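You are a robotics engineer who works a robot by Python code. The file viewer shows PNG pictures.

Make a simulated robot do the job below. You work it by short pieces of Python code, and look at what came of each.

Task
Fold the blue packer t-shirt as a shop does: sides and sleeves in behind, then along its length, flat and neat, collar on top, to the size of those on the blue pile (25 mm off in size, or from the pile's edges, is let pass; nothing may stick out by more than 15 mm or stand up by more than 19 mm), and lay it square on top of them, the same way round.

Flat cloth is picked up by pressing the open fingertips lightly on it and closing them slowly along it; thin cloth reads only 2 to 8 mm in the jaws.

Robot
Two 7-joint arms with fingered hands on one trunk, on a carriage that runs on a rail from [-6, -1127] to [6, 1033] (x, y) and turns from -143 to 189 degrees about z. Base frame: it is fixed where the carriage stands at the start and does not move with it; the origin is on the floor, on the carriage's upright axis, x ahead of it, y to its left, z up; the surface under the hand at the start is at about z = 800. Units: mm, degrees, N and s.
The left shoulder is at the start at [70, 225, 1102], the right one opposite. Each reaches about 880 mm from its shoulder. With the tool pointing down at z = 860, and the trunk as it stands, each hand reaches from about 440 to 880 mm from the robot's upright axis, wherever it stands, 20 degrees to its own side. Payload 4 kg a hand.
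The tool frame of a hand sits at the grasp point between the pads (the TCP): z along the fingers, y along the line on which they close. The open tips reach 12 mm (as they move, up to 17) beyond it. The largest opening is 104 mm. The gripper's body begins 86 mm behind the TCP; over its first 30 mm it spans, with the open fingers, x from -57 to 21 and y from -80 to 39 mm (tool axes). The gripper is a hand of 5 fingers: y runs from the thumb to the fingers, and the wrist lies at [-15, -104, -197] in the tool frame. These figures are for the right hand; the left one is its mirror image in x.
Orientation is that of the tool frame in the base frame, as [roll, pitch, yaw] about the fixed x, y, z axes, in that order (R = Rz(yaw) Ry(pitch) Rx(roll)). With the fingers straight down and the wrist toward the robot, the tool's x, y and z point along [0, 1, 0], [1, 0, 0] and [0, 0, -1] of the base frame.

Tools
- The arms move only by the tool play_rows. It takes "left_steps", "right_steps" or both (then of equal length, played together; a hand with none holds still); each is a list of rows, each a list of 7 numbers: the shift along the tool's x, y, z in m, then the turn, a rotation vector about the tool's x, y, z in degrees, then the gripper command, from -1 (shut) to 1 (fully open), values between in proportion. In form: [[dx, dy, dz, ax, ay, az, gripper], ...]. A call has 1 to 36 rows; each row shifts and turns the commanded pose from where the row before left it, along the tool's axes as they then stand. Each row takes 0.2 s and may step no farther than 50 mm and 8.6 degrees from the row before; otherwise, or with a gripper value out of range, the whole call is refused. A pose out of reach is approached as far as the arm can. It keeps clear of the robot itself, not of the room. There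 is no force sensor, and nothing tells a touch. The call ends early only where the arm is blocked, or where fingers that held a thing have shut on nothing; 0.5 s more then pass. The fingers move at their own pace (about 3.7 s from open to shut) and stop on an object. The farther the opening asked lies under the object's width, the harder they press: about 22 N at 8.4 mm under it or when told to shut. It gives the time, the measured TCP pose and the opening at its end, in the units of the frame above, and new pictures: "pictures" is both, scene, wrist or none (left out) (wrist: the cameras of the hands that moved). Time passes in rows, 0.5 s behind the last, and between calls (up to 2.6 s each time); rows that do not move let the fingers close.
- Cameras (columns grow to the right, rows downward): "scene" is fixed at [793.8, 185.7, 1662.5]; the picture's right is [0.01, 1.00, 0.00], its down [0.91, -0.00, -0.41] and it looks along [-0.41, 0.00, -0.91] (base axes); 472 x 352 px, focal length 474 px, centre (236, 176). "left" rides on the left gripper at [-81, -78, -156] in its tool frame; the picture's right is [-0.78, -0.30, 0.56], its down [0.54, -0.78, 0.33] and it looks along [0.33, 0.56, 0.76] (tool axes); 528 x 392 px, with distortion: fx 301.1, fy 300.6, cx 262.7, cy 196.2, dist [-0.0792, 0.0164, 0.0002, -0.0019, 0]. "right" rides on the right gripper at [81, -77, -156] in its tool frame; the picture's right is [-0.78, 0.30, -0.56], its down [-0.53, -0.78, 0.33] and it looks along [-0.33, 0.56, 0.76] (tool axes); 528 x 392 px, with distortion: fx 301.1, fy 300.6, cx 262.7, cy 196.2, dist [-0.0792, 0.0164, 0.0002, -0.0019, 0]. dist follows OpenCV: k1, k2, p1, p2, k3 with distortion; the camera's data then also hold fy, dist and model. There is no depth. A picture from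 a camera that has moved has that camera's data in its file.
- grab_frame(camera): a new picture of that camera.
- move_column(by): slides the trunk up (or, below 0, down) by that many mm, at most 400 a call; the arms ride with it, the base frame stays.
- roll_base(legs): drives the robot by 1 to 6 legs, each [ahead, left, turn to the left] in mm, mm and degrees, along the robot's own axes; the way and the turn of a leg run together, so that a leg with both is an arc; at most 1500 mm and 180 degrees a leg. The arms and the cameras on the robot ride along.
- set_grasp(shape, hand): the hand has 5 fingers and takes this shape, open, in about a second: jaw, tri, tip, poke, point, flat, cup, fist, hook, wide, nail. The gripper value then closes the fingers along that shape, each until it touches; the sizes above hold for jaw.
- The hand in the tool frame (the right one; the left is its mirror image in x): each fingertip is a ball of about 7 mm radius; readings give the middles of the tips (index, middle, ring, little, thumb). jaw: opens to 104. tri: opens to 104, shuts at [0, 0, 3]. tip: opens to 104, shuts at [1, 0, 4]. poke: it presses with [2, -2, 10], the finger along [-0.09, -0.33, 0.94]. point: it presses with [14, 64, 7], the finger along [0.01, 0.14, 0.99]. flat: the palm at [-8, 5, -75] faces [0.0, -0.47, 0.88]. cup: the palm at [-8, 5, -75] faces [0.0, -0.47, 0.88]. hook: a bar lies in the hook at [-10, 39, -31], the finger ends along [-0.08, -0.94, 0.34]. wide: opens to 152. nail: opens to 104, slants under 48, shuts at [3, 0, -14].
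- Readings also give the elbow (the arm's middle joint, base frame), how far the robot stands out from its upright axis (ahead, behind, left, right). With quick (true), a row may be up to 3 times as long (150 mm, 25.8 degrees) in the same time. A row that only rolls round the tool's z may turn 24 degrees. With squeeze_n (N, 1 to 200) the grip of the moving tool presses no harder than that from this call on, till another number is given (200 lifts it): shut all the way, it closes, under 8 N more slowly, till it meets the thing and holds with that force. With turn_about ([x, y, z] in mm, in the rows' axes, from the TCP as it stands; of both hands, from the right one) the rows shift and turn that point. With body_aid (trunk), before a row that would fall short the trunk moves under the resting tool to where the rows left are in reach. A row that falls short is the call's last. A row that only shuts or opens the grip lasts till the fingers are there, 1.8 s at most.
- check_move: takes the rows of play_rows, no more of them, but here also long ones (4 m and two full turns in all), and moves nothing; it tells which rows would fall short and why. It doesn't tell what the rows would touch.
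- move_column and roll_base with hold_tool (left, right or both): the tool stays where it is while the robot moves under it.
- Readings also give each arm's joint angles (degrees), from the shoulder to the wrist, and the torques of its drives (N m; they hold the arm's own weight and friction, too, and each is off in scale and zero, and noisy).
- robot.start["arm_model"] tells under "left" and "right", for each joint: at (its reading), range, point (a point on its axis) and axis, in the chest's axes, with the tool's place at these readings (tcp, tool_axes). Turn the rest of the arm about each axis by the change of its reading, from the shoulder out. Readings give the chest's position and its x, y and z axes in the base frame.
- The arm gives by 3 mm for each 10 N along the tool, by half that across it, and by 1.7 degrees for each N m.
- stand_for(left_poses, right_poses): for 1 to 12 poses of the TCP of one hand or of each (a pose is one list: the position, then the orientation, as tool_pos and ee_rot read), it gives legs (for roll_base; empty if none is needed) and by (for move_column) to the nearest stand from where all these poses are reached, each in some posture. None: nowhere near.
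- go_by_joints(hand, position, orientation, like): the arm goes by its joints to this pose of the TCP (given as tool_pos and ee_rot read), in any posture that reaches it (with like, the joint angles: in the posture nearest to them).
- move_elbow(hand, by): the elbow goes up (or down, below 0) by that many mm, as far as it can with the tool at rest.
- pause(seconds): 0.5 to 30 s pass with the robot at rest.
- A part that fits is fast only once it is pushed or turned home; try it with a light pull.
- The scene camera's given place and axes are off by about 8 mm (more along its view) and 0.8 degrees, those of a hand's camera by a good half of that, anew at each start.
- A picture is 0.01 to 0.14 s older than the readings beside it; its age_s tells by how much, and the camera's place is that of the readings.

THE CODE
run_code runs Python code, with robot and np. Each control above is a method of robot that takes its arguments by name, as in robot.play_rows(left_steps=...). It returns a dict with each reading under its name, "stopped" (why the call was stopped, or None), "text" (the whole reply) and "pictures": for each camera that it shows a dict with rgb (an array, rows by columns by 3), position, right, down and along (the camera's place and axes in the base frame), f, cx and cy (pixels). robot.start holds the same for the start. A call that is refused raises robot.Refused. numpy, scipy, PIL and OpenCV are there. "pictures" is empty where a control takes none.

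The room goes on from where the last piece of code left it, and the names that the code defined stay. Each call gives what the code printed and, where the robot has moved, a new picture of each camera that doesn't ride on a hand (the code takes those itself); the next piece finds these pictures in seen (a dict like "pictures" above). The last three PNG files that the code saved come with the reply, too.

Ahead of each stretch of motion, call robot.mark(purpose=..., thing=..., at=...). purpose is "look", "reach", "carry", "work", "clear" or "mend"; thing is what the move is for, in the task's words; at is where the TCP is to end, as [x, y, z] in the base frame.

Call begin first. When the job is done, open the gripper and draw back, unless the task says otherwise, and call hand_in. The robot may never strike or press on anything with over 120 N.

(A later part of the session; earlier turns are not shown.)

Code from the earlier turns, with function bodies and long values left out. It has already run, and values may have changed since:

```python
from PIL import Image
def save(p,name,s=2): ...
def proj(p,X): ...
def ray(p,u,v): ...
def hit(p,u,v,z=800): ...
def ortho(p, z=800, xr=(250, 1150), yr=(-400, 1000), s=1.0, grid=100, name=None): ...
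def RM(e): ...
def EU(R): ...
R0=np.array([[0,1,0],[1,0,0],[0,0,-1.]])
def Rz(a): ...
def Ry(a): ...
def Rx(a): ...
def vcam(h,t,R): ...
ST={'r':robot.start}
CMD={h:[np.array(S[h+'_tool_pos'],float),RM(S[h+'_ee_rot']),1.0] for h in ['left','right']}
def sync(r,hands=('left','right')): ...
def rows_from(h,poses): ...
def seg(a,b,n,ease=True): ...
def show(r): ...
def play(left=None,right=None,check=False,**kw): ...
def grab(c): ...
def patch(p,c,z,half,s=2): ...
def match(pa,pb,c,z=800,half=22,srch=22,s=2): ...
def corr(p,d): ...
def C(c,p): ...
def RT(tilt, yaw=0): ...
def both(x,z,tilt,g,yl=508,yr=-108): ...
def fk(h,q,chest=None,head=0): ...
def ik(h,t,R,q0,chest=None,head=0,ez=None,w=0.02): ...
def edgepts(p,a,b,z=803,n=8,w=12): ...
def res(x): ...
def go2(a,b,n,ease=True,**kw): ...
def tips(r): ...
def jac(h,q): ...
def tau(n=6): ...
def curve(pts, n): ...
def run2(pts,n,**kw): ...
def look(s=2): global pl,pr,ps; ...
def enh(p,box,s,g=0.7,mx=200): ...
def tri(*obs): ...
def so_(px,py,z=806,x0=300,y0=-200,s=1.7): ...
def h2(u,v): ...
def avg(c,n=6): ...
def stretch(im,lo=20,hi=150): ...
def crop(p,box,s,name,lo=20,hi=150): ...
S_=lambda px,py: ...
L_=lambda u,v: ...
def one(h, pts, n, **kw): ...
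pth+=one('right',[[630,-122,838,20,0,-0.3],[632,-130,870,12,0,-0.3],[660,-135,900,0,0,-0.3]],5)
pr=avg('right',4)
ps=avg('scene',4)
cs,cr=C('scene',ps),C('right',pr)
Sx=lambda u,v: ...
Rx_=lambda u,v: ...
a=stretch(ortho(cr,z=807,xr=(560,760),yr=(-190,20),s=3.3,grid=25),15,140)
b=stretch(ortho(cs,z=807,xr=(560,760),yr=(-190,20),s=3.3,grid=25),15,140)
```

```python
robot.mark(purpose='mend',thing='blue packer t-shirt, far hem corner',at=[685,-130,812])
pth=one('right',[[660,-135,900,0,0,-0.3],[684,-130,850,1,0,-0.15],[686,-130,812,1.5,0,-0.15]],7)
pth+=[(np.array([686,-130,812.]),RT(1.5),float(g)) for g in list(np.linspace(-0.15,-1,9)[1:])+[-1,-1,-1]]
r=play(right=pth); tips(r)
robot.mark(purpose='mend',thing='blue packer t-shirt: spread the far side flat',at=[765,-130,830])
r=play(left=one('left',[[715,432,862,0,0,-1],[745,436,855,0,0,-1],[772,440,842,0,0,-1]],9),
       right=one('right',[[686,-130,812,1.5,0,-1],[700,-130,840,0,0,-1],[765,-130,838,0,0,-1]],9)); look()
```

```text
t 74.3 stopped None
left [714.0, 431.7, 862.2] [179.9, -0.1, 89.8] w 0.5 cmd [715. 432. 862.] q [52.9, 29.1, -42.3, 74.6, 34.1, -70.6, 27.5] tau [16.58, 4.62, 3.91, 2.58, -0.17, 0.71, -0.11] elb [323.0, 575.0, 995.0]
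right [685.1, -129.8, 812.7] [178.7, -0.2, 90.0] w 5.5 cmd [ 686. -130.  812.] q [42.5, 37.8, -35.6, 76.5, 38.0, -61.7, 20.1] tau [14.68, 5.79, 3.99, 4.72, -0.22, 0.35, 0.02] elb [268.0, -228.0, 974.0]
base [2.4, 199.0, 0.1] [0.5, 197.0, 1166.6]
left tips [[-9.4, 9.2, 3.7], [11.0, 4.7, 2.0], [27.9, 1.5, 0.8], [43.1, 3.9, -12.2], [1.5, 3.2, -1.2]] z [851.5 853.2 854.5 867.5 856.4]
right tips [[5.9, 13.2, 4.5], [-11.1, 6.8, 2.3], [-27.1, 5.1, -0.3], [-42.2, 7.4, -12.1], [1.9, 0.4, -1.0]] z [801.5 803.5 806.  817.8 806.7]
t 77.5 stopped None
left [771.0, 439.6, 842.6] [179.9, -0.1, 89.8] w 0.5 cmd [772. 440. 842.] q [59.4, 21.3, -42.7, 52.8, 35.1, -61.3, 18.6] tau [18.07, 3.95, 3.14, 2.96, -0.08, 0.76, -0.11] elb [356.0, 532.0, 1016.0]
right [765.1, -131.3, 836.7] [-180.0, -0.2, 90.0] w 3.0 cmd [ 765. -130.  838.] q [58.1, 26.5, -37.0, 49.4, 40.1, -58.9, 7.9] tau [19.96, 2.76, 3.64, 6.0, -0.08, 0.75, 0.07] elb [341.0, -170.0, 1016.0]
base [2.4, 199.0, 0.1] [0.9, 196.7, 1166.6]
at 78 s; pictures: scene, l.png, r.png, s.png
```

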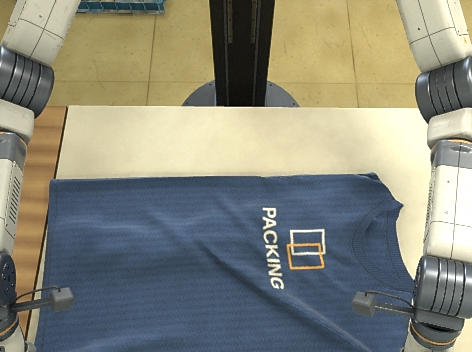

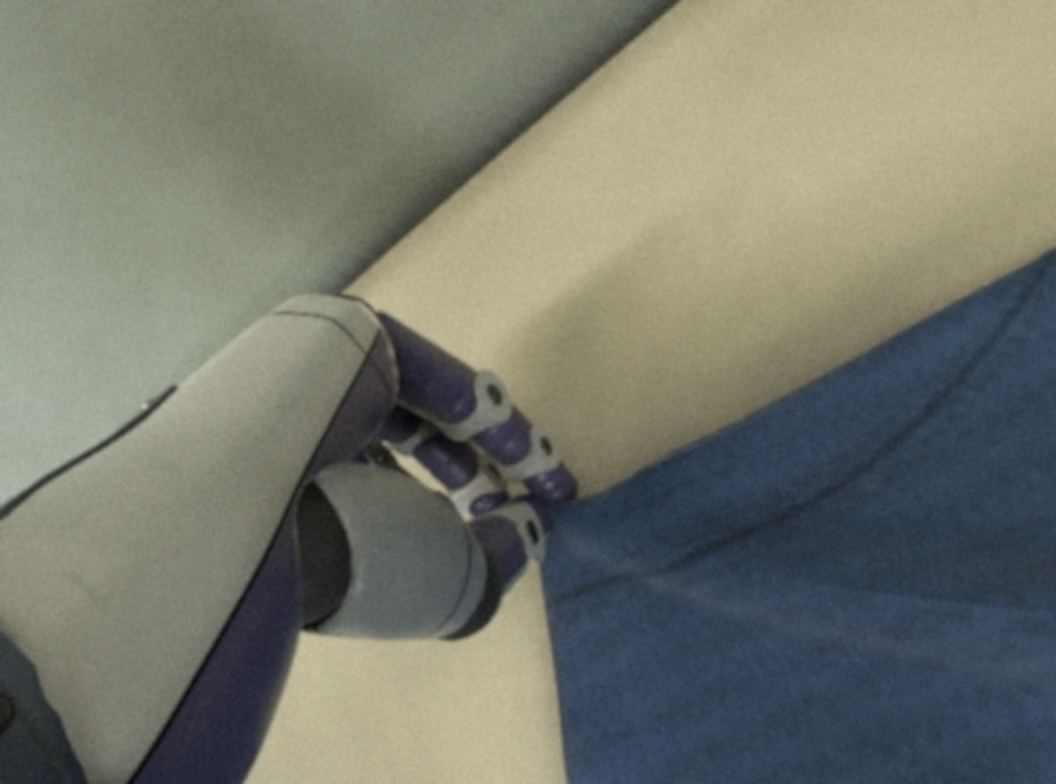

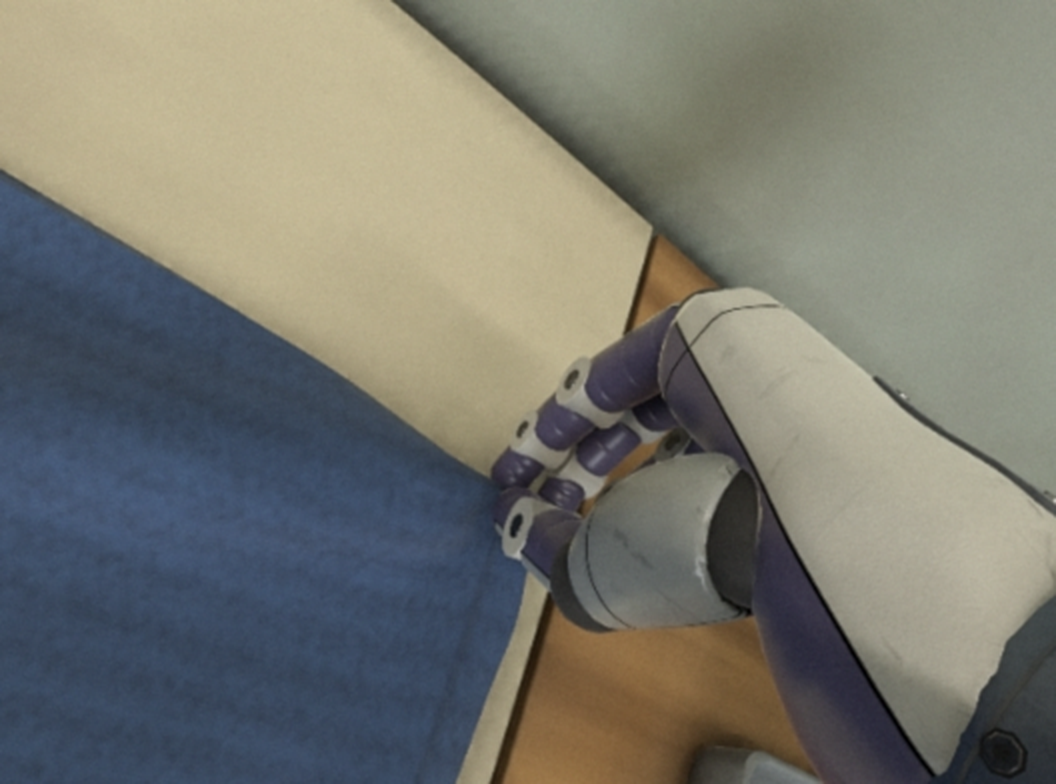

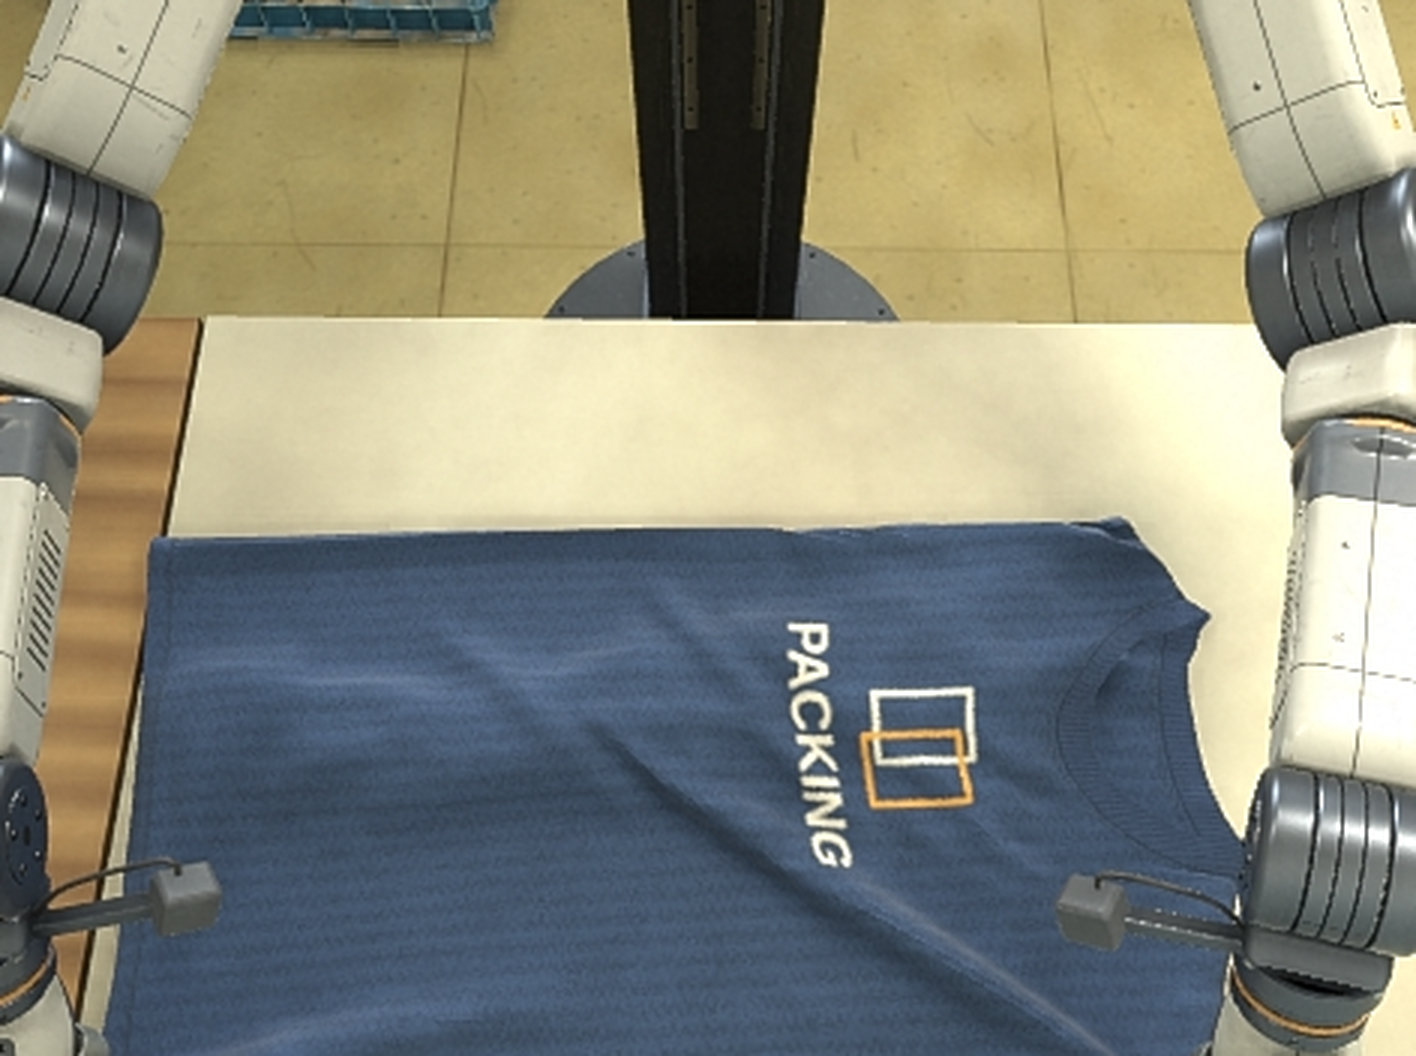

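```python
robot.mark(purpose='mend',thing='blue packer t-shirt: set the far edge down and regrip',at=[685,-135,890])
def rel(h,x,y,x2,y2):
    p=one(h,[[*CMD[h][0],0,0,-1],[x,y,821,0,0,-1]],3)
    p+=[(np.array([x,y,z],float),R0,g) for z,g in [(821,-0.8),(822,-0.6),(826,-0.4),(834,-0.2)]]
    p+=one(h,[[x,y,834,0,0,-0.2],[x-8,y,870,0,0,0.1],[x2,y2,895,0,0,0.27]],7); return p
r=play(left=rel('left',778,441,690,462),right=rel('right',769,-130,680,-132)); pl=avg('left',3); pr=avg('right',3); ps=avg('scene',3)
a=stretch(ortho(C('left',pl),z=808,xr=(560,840),yr=(300,560),s=2.6,grid=25),15,150); b=stretch(ortho(C('right',pr),z=806,xr=(560,840),yr=(-200,60),s=2.6,grid=25),15,150)
Image.fromarray(np.hstack([b,a])).save('r.png')
Image.fromarray(stretch(ortho(C('scene',ps),z=808,xr=(380,745),yr=(-200,580),s=1.8,grid=50),15,160)).save('s.png')
```

```text
t 81.7 stopped None
left [688.6, 462.1, 895.1] [179.8, -0.1, 89.8] w 64.9 cmd [690. 462. 895.] q [51.6, 35.4, -39.5, 83.1, 37.7, -75.1, 27.4] tau [15.97, 5.21, 4.16, 2.25, -0.08, 0.6, -0.16] elb [305.0, 607.0, 1003.0]
right [679.9, -133.4, 894.1] [179.9, -0.2, 90.0] w 66.5 cmd [ 680. -132.  895.] q [48.8, 40.7, -34.6, 82.1, 42.4, -72.7, 20.6] tau [16.77, 4.87, 5.32, 4.93, -0.18, 0.59, -0.03] elb [280.0, -242.0, 1005.0]
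base [2.4, 199.0, 0.1] [1.0, 196.8, 1167.2]
at 82 s; pictures: scene, r.png, s.png
```

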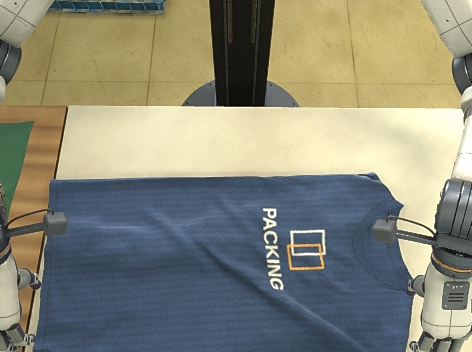

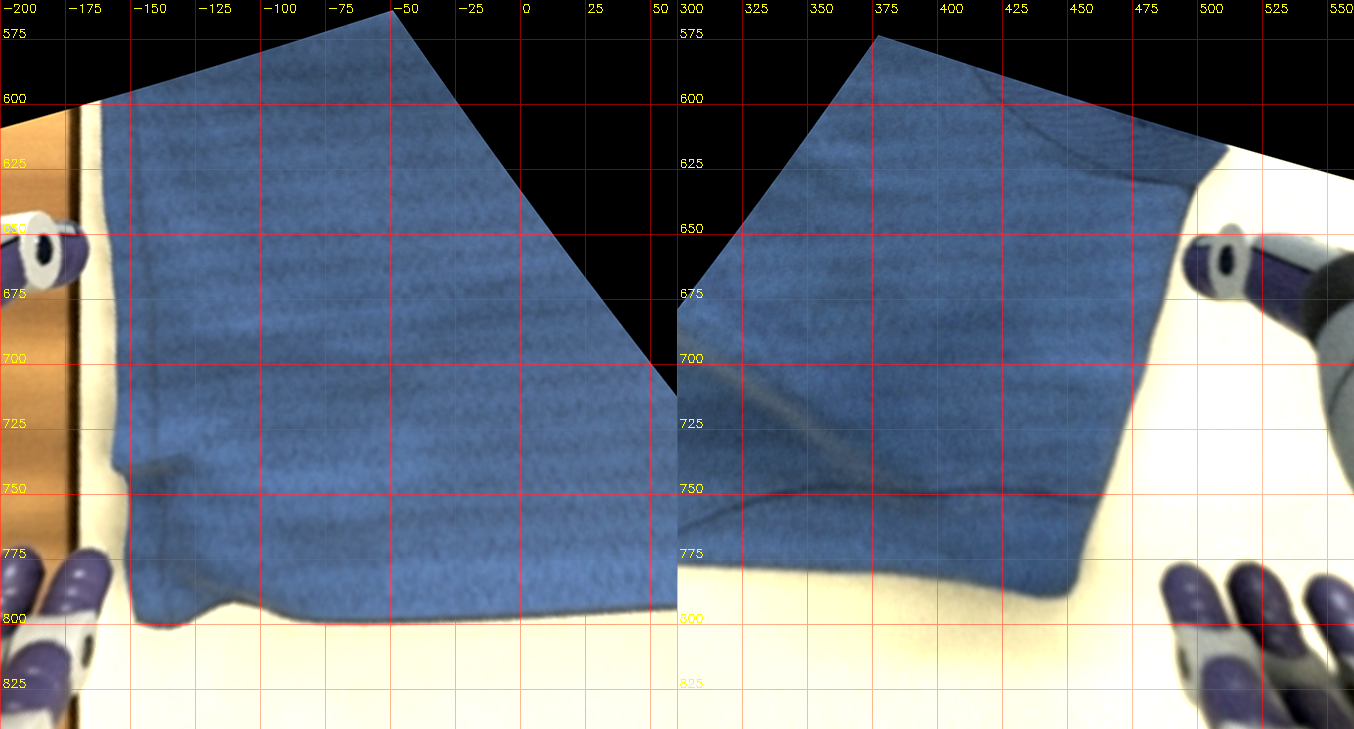

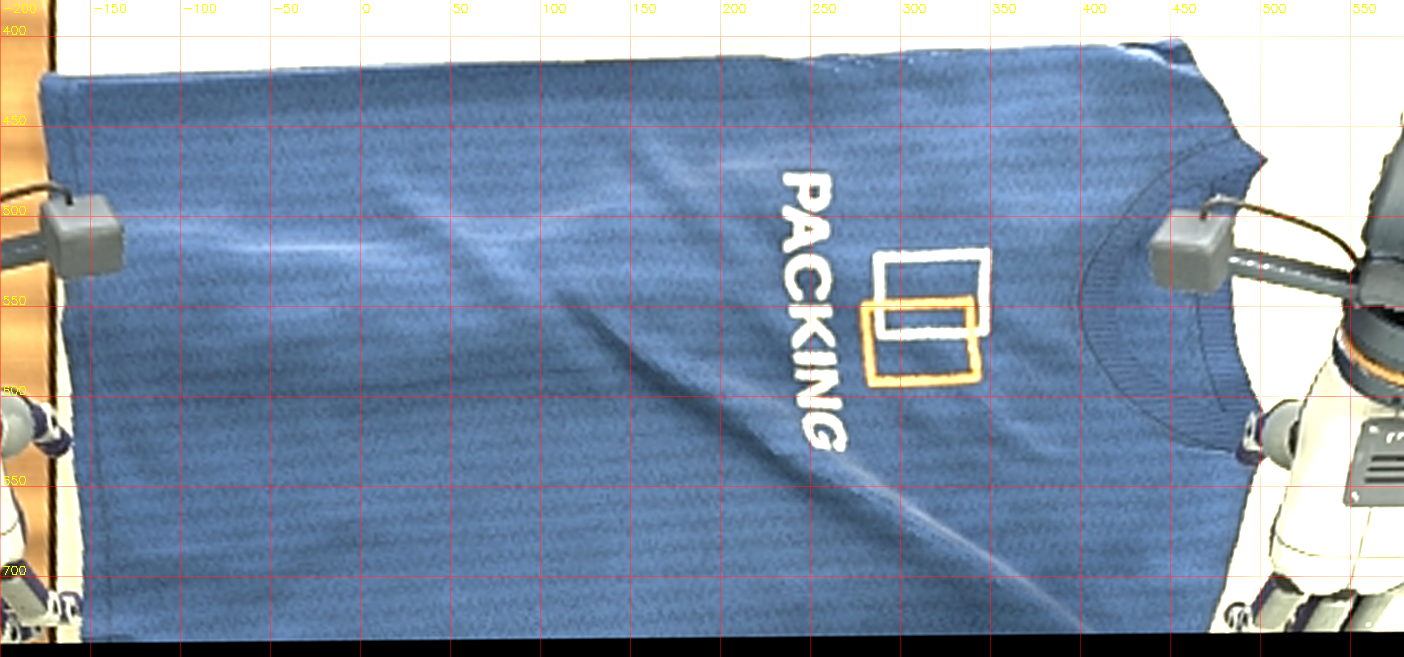

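```python
robot.mark(purpose='mend',thing='blue packer t-shirt: pinch the far fold line again',at=[708,-128,812])
def pinch_path(h,x,y,z,g0,tilt=1.3,yaw=0,n=7,t0=0,yaw0=None):
    yaw0=yaw if yaw0 is None else yaw0
    return one(h,[[*CMD[h][0],t0,yaw0,CMD[h][2]],[x,y,z+28,tilt,yaw,g0],[x,y,z,tilt,yaw,g0]],n)
def close_path(h,step=0.09):
    t,R,g=CMD[h]; n=int(np.ceil((g+1)/step))
    return [(t.copy(),R,float(v)) for v in list(np.linspace(g,-1,n+1)[1:])+[-1,-1,-1]]
r=play(left=pinch_path('left',690,453,810.5,0.3),right=pinch_path('right',708,-128,810,0.3)); tips(r)
r=play(left=close_path('left'),right=close_path('right')); tips(r)
def look2():
    global pl,pr,ps
    pl=grab('left'); pr=grab('right'); ps=grab('scene')
    im=Image.fromarray(np.hstack([pl['rgb'],pr['rgb']])).point(lambda v:min(255,int(255*(v/210)**0.85))); im.resize((1584,588),Image.BICUBIC).save('h.png'); save(ps,'s.png',2)
look2()
```

```text
t 83.7 stopped None
left [689.1, 452.8, 815.0] [178.9, -0.1, 89.8] w 65.3 cmd [690.  453.  810.5] q [45.1, 32.8, -41.1, 78.5, 32.4, -65.0, 28.4] tau [11.89, 5.57, 2.51, 1.38, 0.01, 0.07, -0.25] elb [290.0, 594.0, 971.0]
right [707.8, -128.8, 813.7] [178.8, 0.2, 90.0] w 67.9 cmd [ 708. -128.  810.] q [46.3, 34.6, -36.7, 69.5, 38.0, -60.4, 17.3] tau [13.33, 4.54, 2.47, 3.1, -0.08, 0.08, -0.11] elb [288.0, -212.0, 981.0]
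base [2.4, 199.0, 0.1] [-0.5, 196.8, 1167.4]
left tips [[-6.9, 41.1, 4.8], [11.2, 39.8, 4.3], [28.1, 41.1, 0.9], [43.2, 43.0, -12.1], [-0.2, -41.8, 2.8]] z [804.  804.5 807.9 821.  804.4]
right tips [[5.2, 40.7, 4.6], [-10.6, 40.9, 4.4], [-26.9, 40.8, 0.2], [-42.0, 41.8, -11.7], [-1.1, -41.5, 2.7]] z [802.9 803.2 807.4 819.4 803.1]
t 91.4 stopped None
left [689.2, 453.0, 814.8] [178.5, 0.0, 89.7] w 8.1 cmd [690.  453.  810.5] q [44.9, 32.9, -41.0, 78.8, 32.2, -64.6, 28.6] tau [11.91, 5.78, 2.61, 1.86, 0.09, 0.08, -0.16] elb [289.0, 595.0, 971.0]
right [707.8, -128.4, 812.6] [178.4, 0.2, 90.1] w 10.6 cmd [ 708. -128.  810.] q [46.0, 34.7, -36.7, 69.7, 37.7, -60.0, 17.5] tau [13.44, 5.13, 2.85, 3.57, -0.1, 0.13, 0.0] elb [287.0, -213.0, 980.0]
base [2.4, 199.1, 0.1] [-0.6, 196.9, 1167.2]
left tips [[-6.2, 10.7, 4.5], [11.0, 10.6, 2.9], [28.4, 7.5, 1.2], [42.4, 8.3, -11.7], [-0.3, -5.5, -0.2]] z [803.6 805.2 806.8 819.7 807.9]
right tips [[6.6, 12.9, 4.3], [-11.3, 12.0, 3.1], [-27.0, 8.5, 1.1], [-43.1, 9.2, -12.1], [2.4, -2.9, -0.1]] z [801.6 802.9 804.8 818.1 805.6]
at 92 s; pictures: scene, h.png, s.png
```

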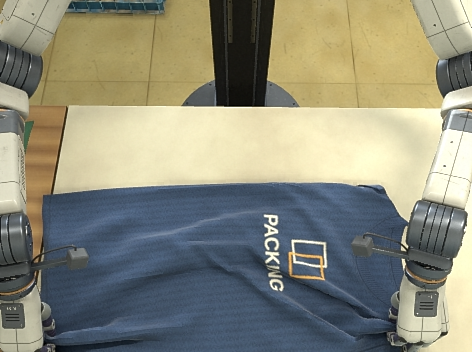

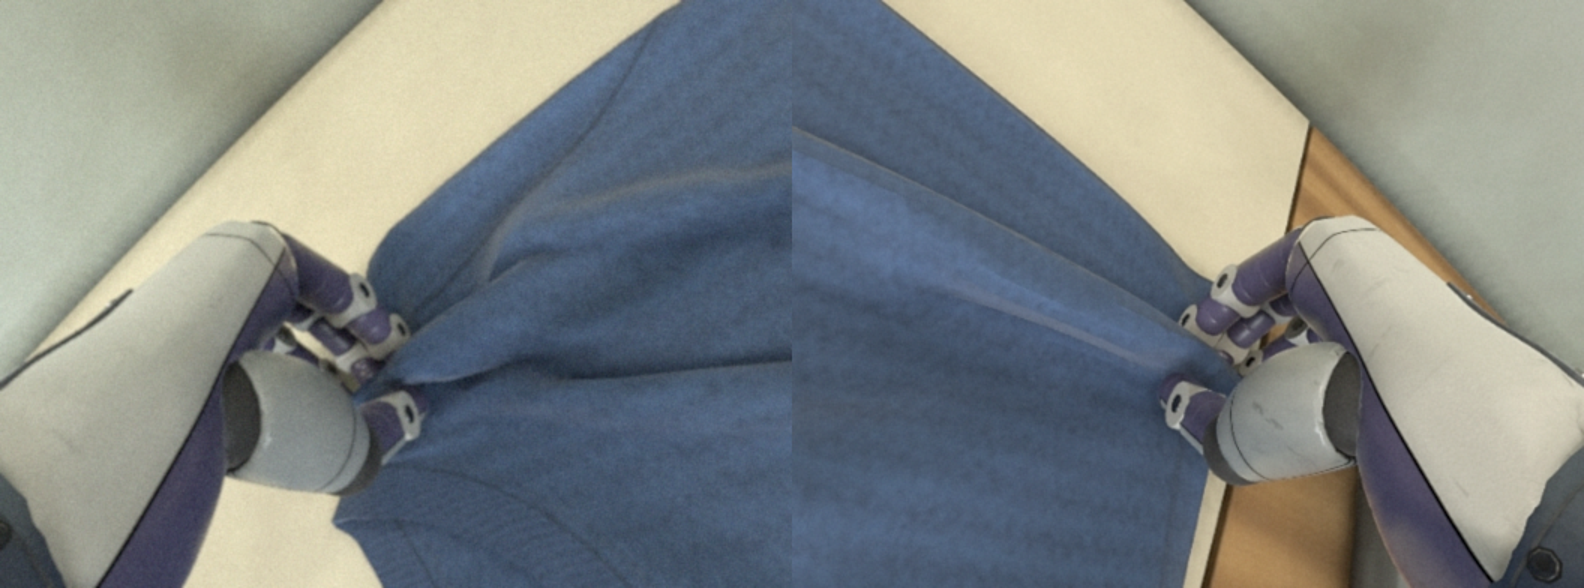

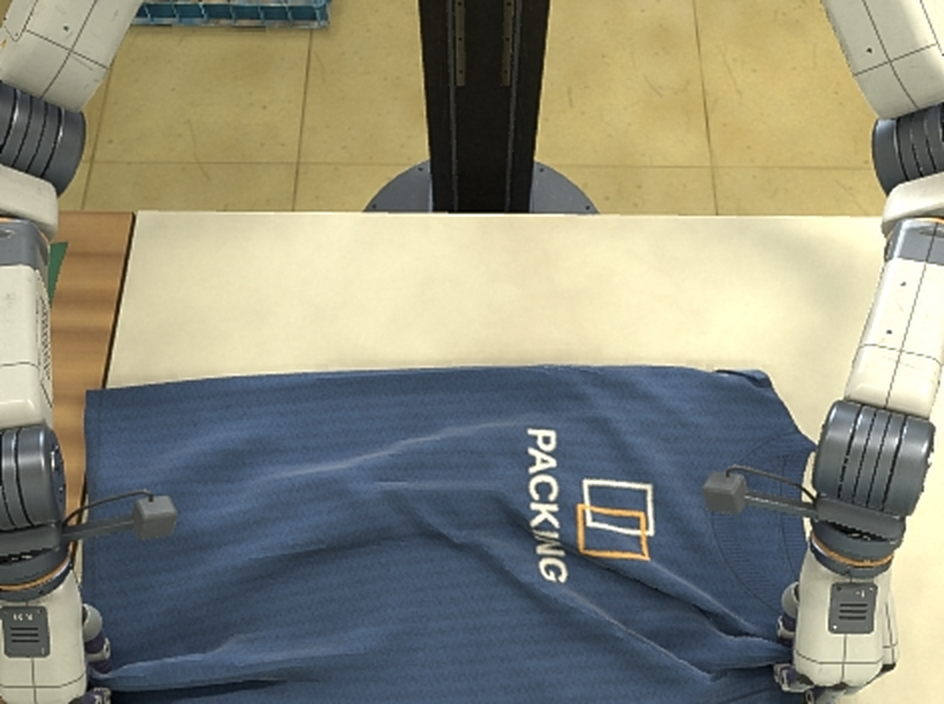

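```python
robot.mark(purpose='work',thing='blue packer t-shirt: lift by the fold line so that side and sleeve fall in behind',at=[600,-120,1070])
r=play(left=one('left',[[690,453,810.5,1.3,0,-1],[684,460,860,2,0,-1],[640,472,960,5,0,-1],[600,480,1070,10,0,-1]],15),
       right=one('right',[[708,-128,810,1.3,0,-1],[698,-128,860,2,0,-1],[645,-124,960,5,0,-1],[600,-120,1070,10,0,-1]],15)); tips(r); look2()
```

```text
t 95.1 stopped None
left [598.8, 480.3, 1070.5] [170.0, -0.1, 89.8] w 4.6 cmd [ 600.  480. 1070.] q [56.6, 48.6, -29.7, 111.4, 46.5, -91.8, 35.2] tau [13.26, 6.68, 4.54, 0.5, -0.34, 0.61, -0.17] elb [276.0, 670.0, 1052.0]
right [600.1, -120.4, 1068.9] [170.0, 0.1, 89.9] w 10.1 cmd [ 600. -120. 1070.] q [53.9, 50.9, -25.9, 109.4, 48.2, -89.6, 31.2] tau [14.21, 6.06, 5.82, 2.61, -0.51, 0.63, 0.1] elb [259.0, -287.0, 1050.0]
base [2.4, 199.0, 0.1] [1.0, 196.7, 1165.8]
left tips [[-5.9, 12.1, 5.4], [10.9, 10.2, 4.2], [27.1, 5.3, 0.2], [42.2, 7.2, -11.7], [-1.9, -4.0, 1.3]] z [1060.3 1061.2 1064.3 1076.3 1061.5]
right tips [[6.6, 12.9, 4.3], [-11.3, 12.0, 3.1], [-27.0, 8.5, 1.1], [-43.1, 9.2, -12.1], [2.4, -2.9, -0.1]] z [1059.9 1061.  1062.3 1075.5 1061.5]
at 96 s; pictures: scene, h.png, s.png
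```

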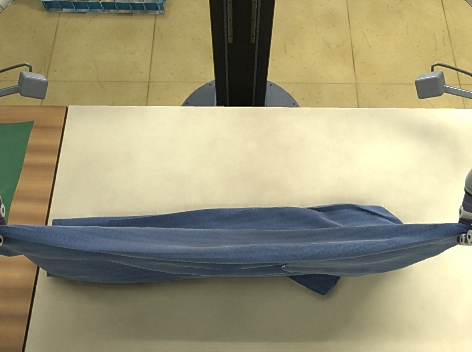

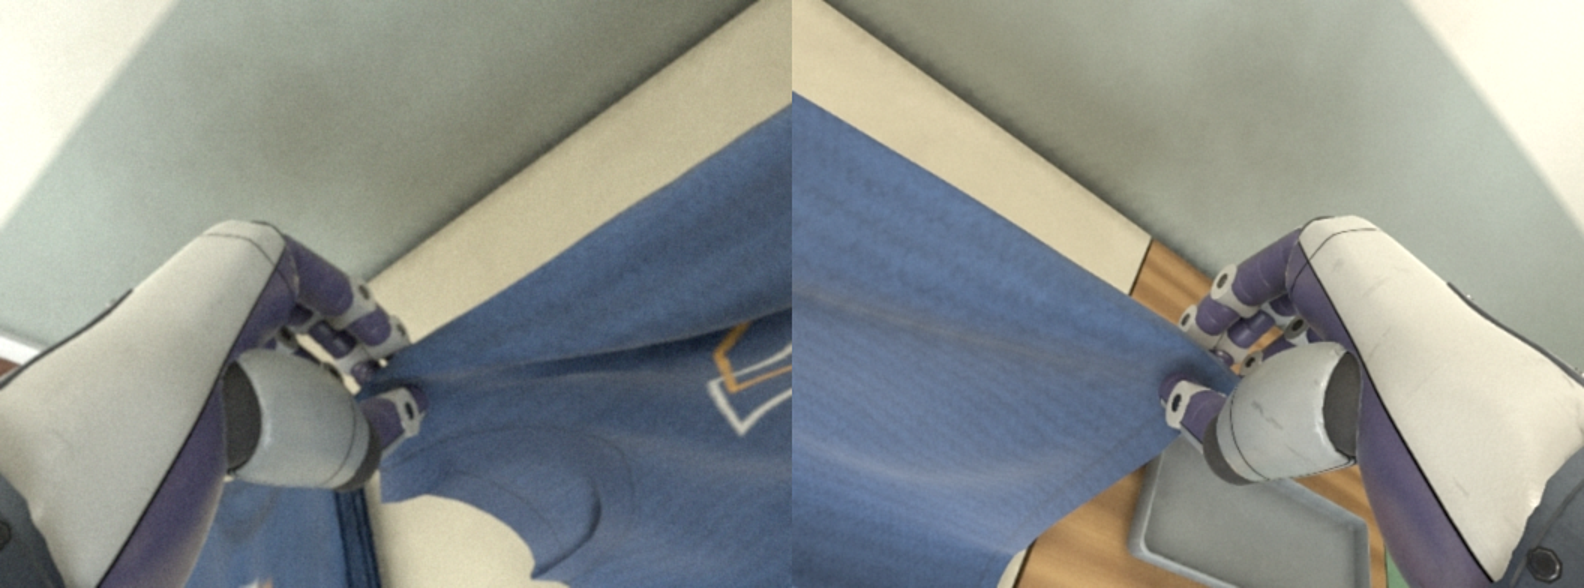

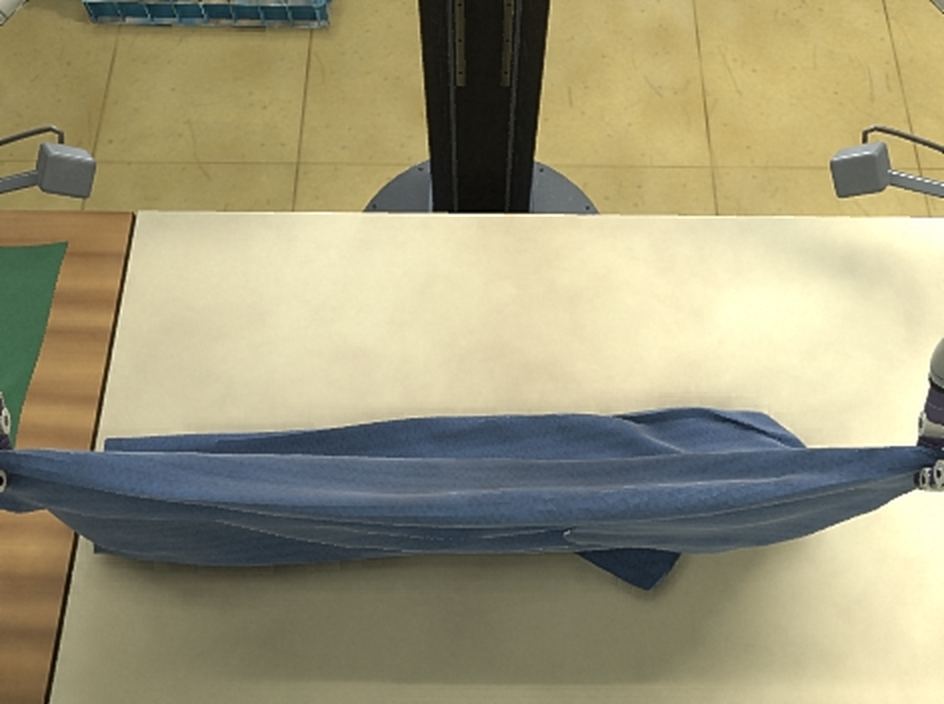

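```python
ps=avg('scene')
im=Image.fromarray(stretch(ps['rgb'],15,140))
a=im.crop((0,195,236,305)).resize((236*6,110*6),Image.BICUBIC); b=im.crop((236,195,472,305)).resize((236*6,110*6),Image.BICUBIC)
Image.fromarray(np.vstack([np.array(a),np.array(b)])).save('s.png')
cs=C('scene',ps)
for uv in [(95,553),(105,438),(648,590),(565,535),(720,552)]:
    print(uv,[np.round(hit(cs,uv[0]/2,uv[1]/2,z)).tolist() for z in (805,850,900,950,1000)])
```

```text
(95, 553) [[610.0, -152.0, 805.0], [620.0, -134.0, 850.0], [630.0, -114.0, 900.0], [641.0, -95.0, 950.0], [652.0, -75.0, 1000.0]]
(105, 438) [[502.0, -161.0, 805.0], [517.0, -143.0, 850.0], [534.0, -123.0, 900.0], [551.0, -102.0, 950.0], [568.0, -82.0, 1000.0]]
(648, 590) [[639.0, 342.0, 805.0], [647.0, 334.0, 850.0], [655.0, 325.0, 900.0], [664.0, 315.0, 950.0], [673.0, 306.0, 1000.0]]
(565, 535) [[590.0, 270.0, 805.0], [601.0, 266.0, 850.0], [612.0, 261.0, 900.0], [624.0, 256.0, 950.0], [636.0, 251.0, 1000.0]]
(720, 552) [[604.0, 409.0, 805.0], [614.0, 397.0, 850.0], [625.0, 384.0, 900.0], [636.0, 371.0, 950.0], [647.0, 358.0, 1000.0]]
at 96 s; pictures: s.png
```

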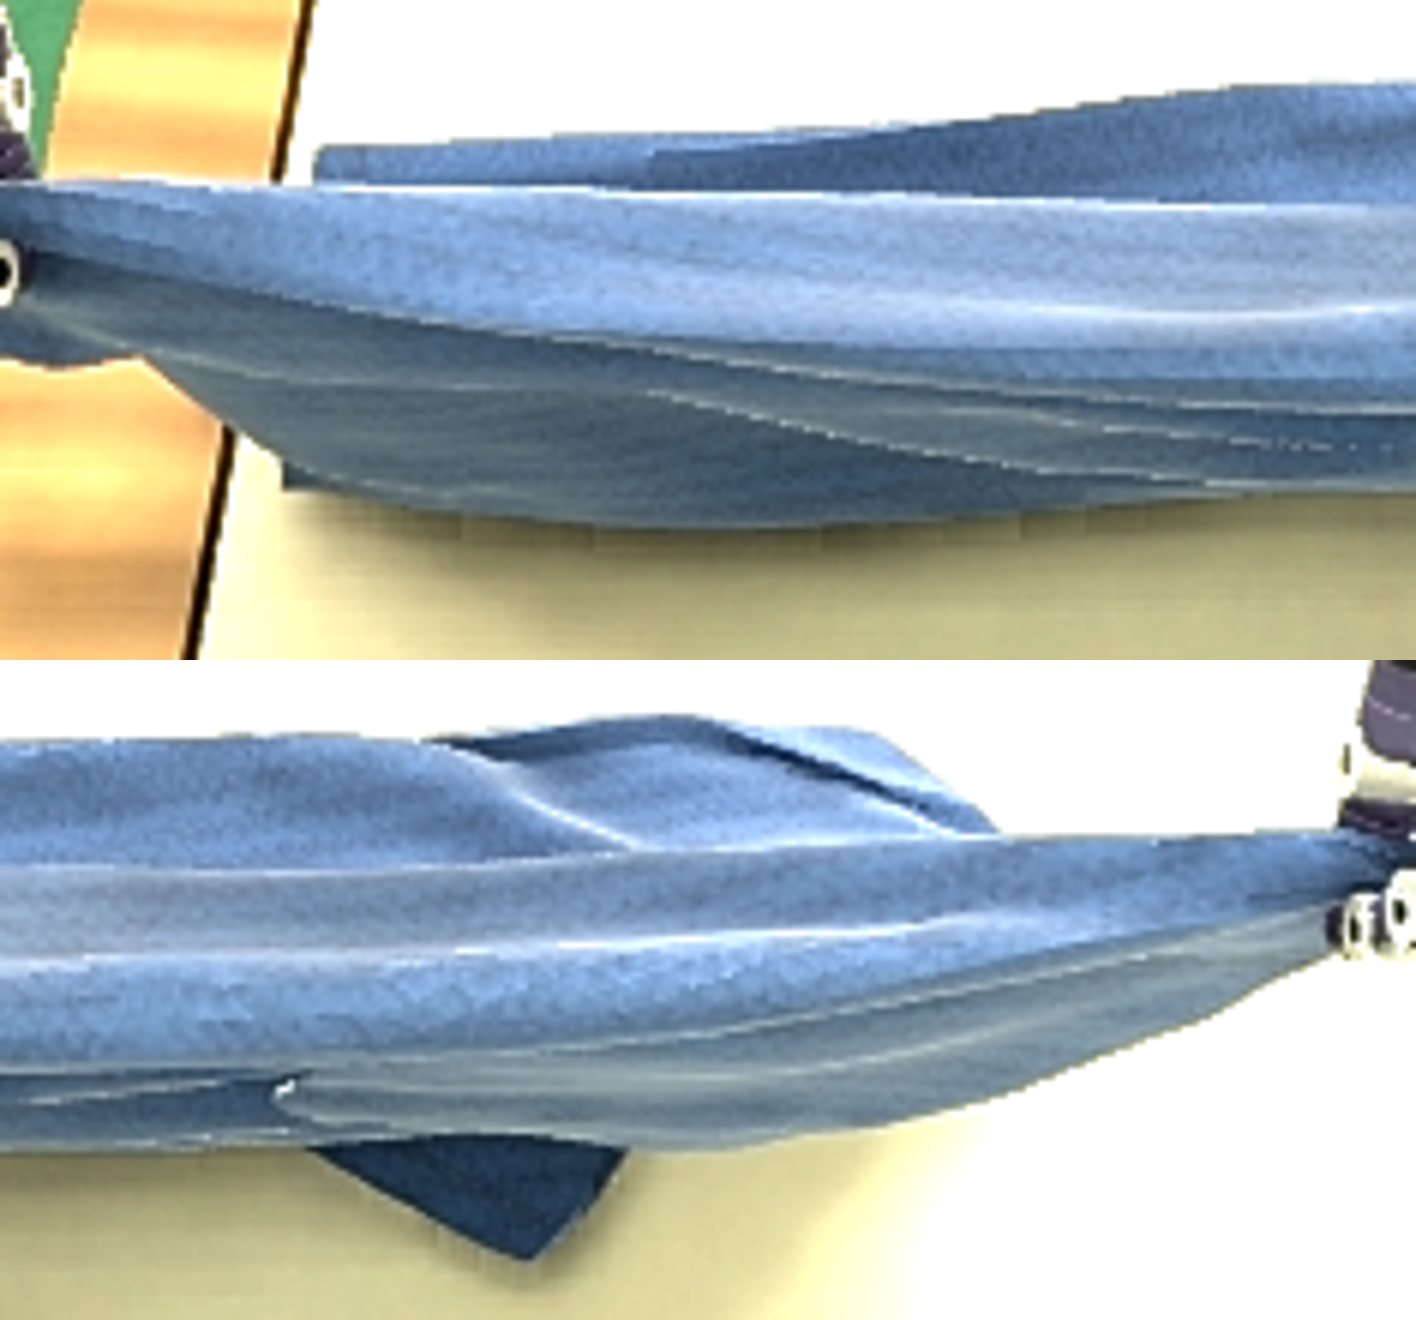

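```python
robot.mark(purpose='mend',thing='blue packer t-shirt: hang it out straight and turn it face down',at=[880,-105,1345])
r=robot.move_column(by=110); 
for h in CMD: CMD[h][0]=CMD[h][0]+[0,0,110]
show(r); ST['r']=r
up=[[600,1180,10,-1,480,-120],[680,1290,22,-1,490,-112],[780,1345,33,-1,496,-107],[878,1350,42,-1,499,-105]]
dn=[[878,1350,42,-1,499,-105],[872,1300,42,-1,499,-105],[800,1235,38,-1,499,-105],[600,1040,28,-1,499,-105],[450,890,22,-1,499,-105],[400,828,20,-1,499,-105]]
run2(up+dn[1:],34,check=True);
```

```text
t 98.0 stopped None
left [599.6, 479.7, 1178.9] [170.1, -0.1, 89.8] w 4.6 cmd [ 600.  480. 1180.] q [56.1, 48.4, -29.6, 111.4, 46.1, -91.7, 35.2] tau [13.5, 6.82, 4.49, 0.59, -0.34, 0.66, -0.15] elb [275.0, 669.0, 1162.0]
right [601.0, -120.4, 1177.5] [170.1, 0.1, 89.9] w 10.1 cmd [ 600. -120. 1180.] q [53.9, 51.3, -26.5, 109.4, 48.3, -89.0, 31.5] tau [14.49, 6.07, 5.87, 3.18, -0.5, 0.59, 0.04] elb [258.0, -289.0, 1162.0]
base [2.4, 199.0, 0.1] [1.8, 196.7, 1277.2]
every row is in reach
left fingertips at the last pose, as now bent (base frame): [[412.0, 493.0, 827.0], [410.0, 510.0, 828.0], [404.0, 526.0, 830.0], [402.0, 541.0, 842.0], [396.0, 497.0, 826.0]]
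right fingertips at the last pose, as now bent (base frame): [[414.0, -100.0, 828.0], [412.0, -117.0, 829.0], [408.0, -133.0, 829.0], [405.0, -149.0, 842.0], [397.0, -104.0, 826.0]]
at 99 s; pictures: scene
```

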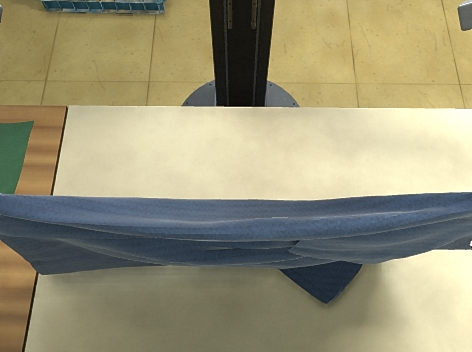

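```python
r=run2(up,16); tips(r); look2()
```

```text
t 103.8 stopped None
left [876.6, 498.5, 1351.1] [138.0, 0.0, 90.1] w 3.7 cmd [ 878.  499. 1350.] q [84.9, 21.9, -32.7, 47.1, 31.3, -44.6, 9.5] tau [19.45, 2.68, 2.55, 3.15, -0.16, 1.17, -0.06] elb [391.0, 538.0, 1266.0]
right [878.7, -105.6, 1348.7] [138.1, -0.1, 90.1] w 4.6 cmd [ 878. -105. 1350.] q [85.1, 21.1, -32.2, 45.7, 31.5, -44.0, 8.4] tau [21.74, 1.37, 2.54, 6.51, -0.29, 1.2, 0.02] elb [392.0, -141.0, 1267.0]
base [2.4, 199.0, 0.1] [0.9, 196.8, 1277.2]
left tips [[-6.4, 13.2, 5.5], [10.8, 11.2, 3.3], [27.9, 5.0, 0.4], [42.3, 6.0, -11.0], [-2.0, -3.0, 0.5]] z [1348.8 1349.1 1347.1 1356.3 1341.7]
right tips [[6.2, 12.8, 5.2], [-11.6, 10.9, 4.9], [-27.2, 5.4, 1.8], [-43.3, 7.3, -12.5], [2.4, -2.9, -0.1]] z [1346.4 1345.3 1343.9 1355.8 1339.8]
at 106 s; pictures: scene, h.png, s.png
```

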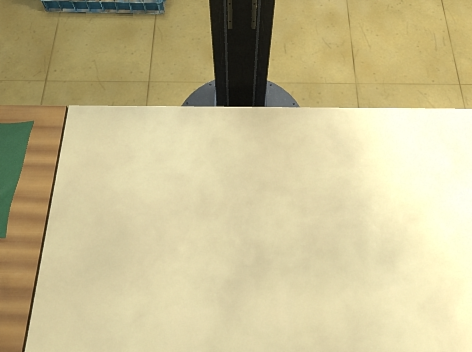

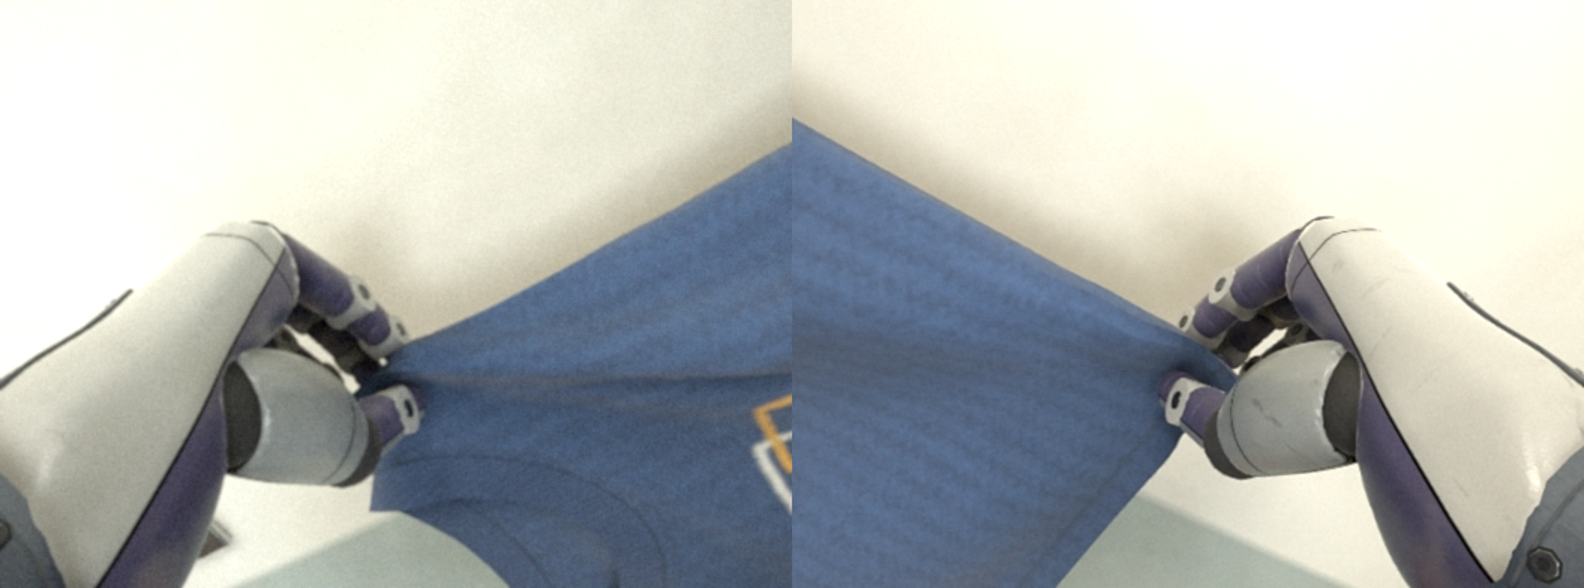

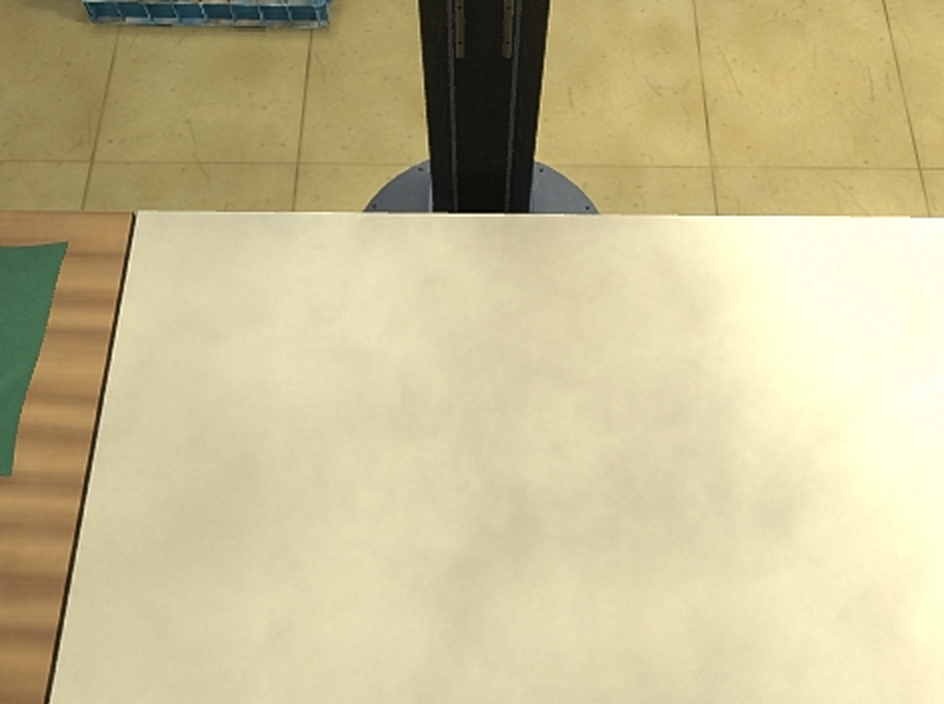

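```python
robot.mark(purpose='work',thing='blue packer t-shirt: lay it face down, one side and sleeve folded on its back',at=[352,-105,828])
dn=[[878,1350,42,-1,499,-105],[868,1312,40,-1,499,-105],[800,1248,36,-1,499,-105],[735,1190,32,-1,499,-105],[590,1050,25,-1,499,-105],[480,945,20,-1,499,-105]]
dn2=[[480,945,20,-1,499,-105],[400,870,17,-1,499,-105],[352,832,15,-1,499,-105]]
c=run2(dn+dn2[1:],30,check=True)
if 'every row' in c['text']:
    r=run2(dn,22); tips(r); look2()
```

```text
every row is in reach
left fingertips at the last pose, as now bent (base frame): [[365.0, 493.0, 831.0], [363.0, 510.0, 831.0], [356.0, 527.0, 833.0], [354.0, 541.0, 845.0], [348.0, 497.0, 831.0]]
right fingertips at the last pose, as now bent (base frame): [[365.0, -99.0, 830.0], [364.0, -117.0, 830.0], [357.0, -132.0, 832.0], [355.0, -148.0, 845.0], [349.0, -103.0, 831.0]]
t 110.7 stopped None
left [478.9, 499.1, 945.3] [159.8, 0.1, 90.0] w 3.2 cmd [480. 499. 945.] q [-8.4, 62.2, -17.9, 129.8, 5.0, -51.0, 60.6] tau [4.94, 14.57, 4.19, 2.63, -0.43, 0.38, -0.11] elb [67.0, 720.0, 1113.0]
right [479.8, -106.0, 943.8] [160.2, 0.0, 90.1] w 4.4 cmd [ 480. -105.  945.] q [-7.9, 60.9, -17.5, 129.3, 6.2, -51.3, 58.3] tau [6.44, 10.36, 5.3, 4.81, -0.68, 0.36, 0.01] elb [65.0, -322.9, 1106.0]
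base [2.4, 199.0, 0.1] [1.1, 196.7, 1277.4]
left tips [[-6.0, 12.2, 5.0], [11.4, 10.1, 3.9], [27.9, 5.0, 0.4], [42.3, 6.0, -11.0], [-2.8, -3.7, 1.5]] z [937.8 938.1 939.6 950.6 935.6]
right tips [[6.7, 12.2, 5.0], [-11.8, 11.5, 4.3], [-27.2, 5.4, 1.8], [-41.5, 5.7, -12.1], [3.3, -2.0, 2.0]] z [936.2 936.6 936.9 950.1 934.2]
at 111 s; pictures: scene, h.png, s.png
```

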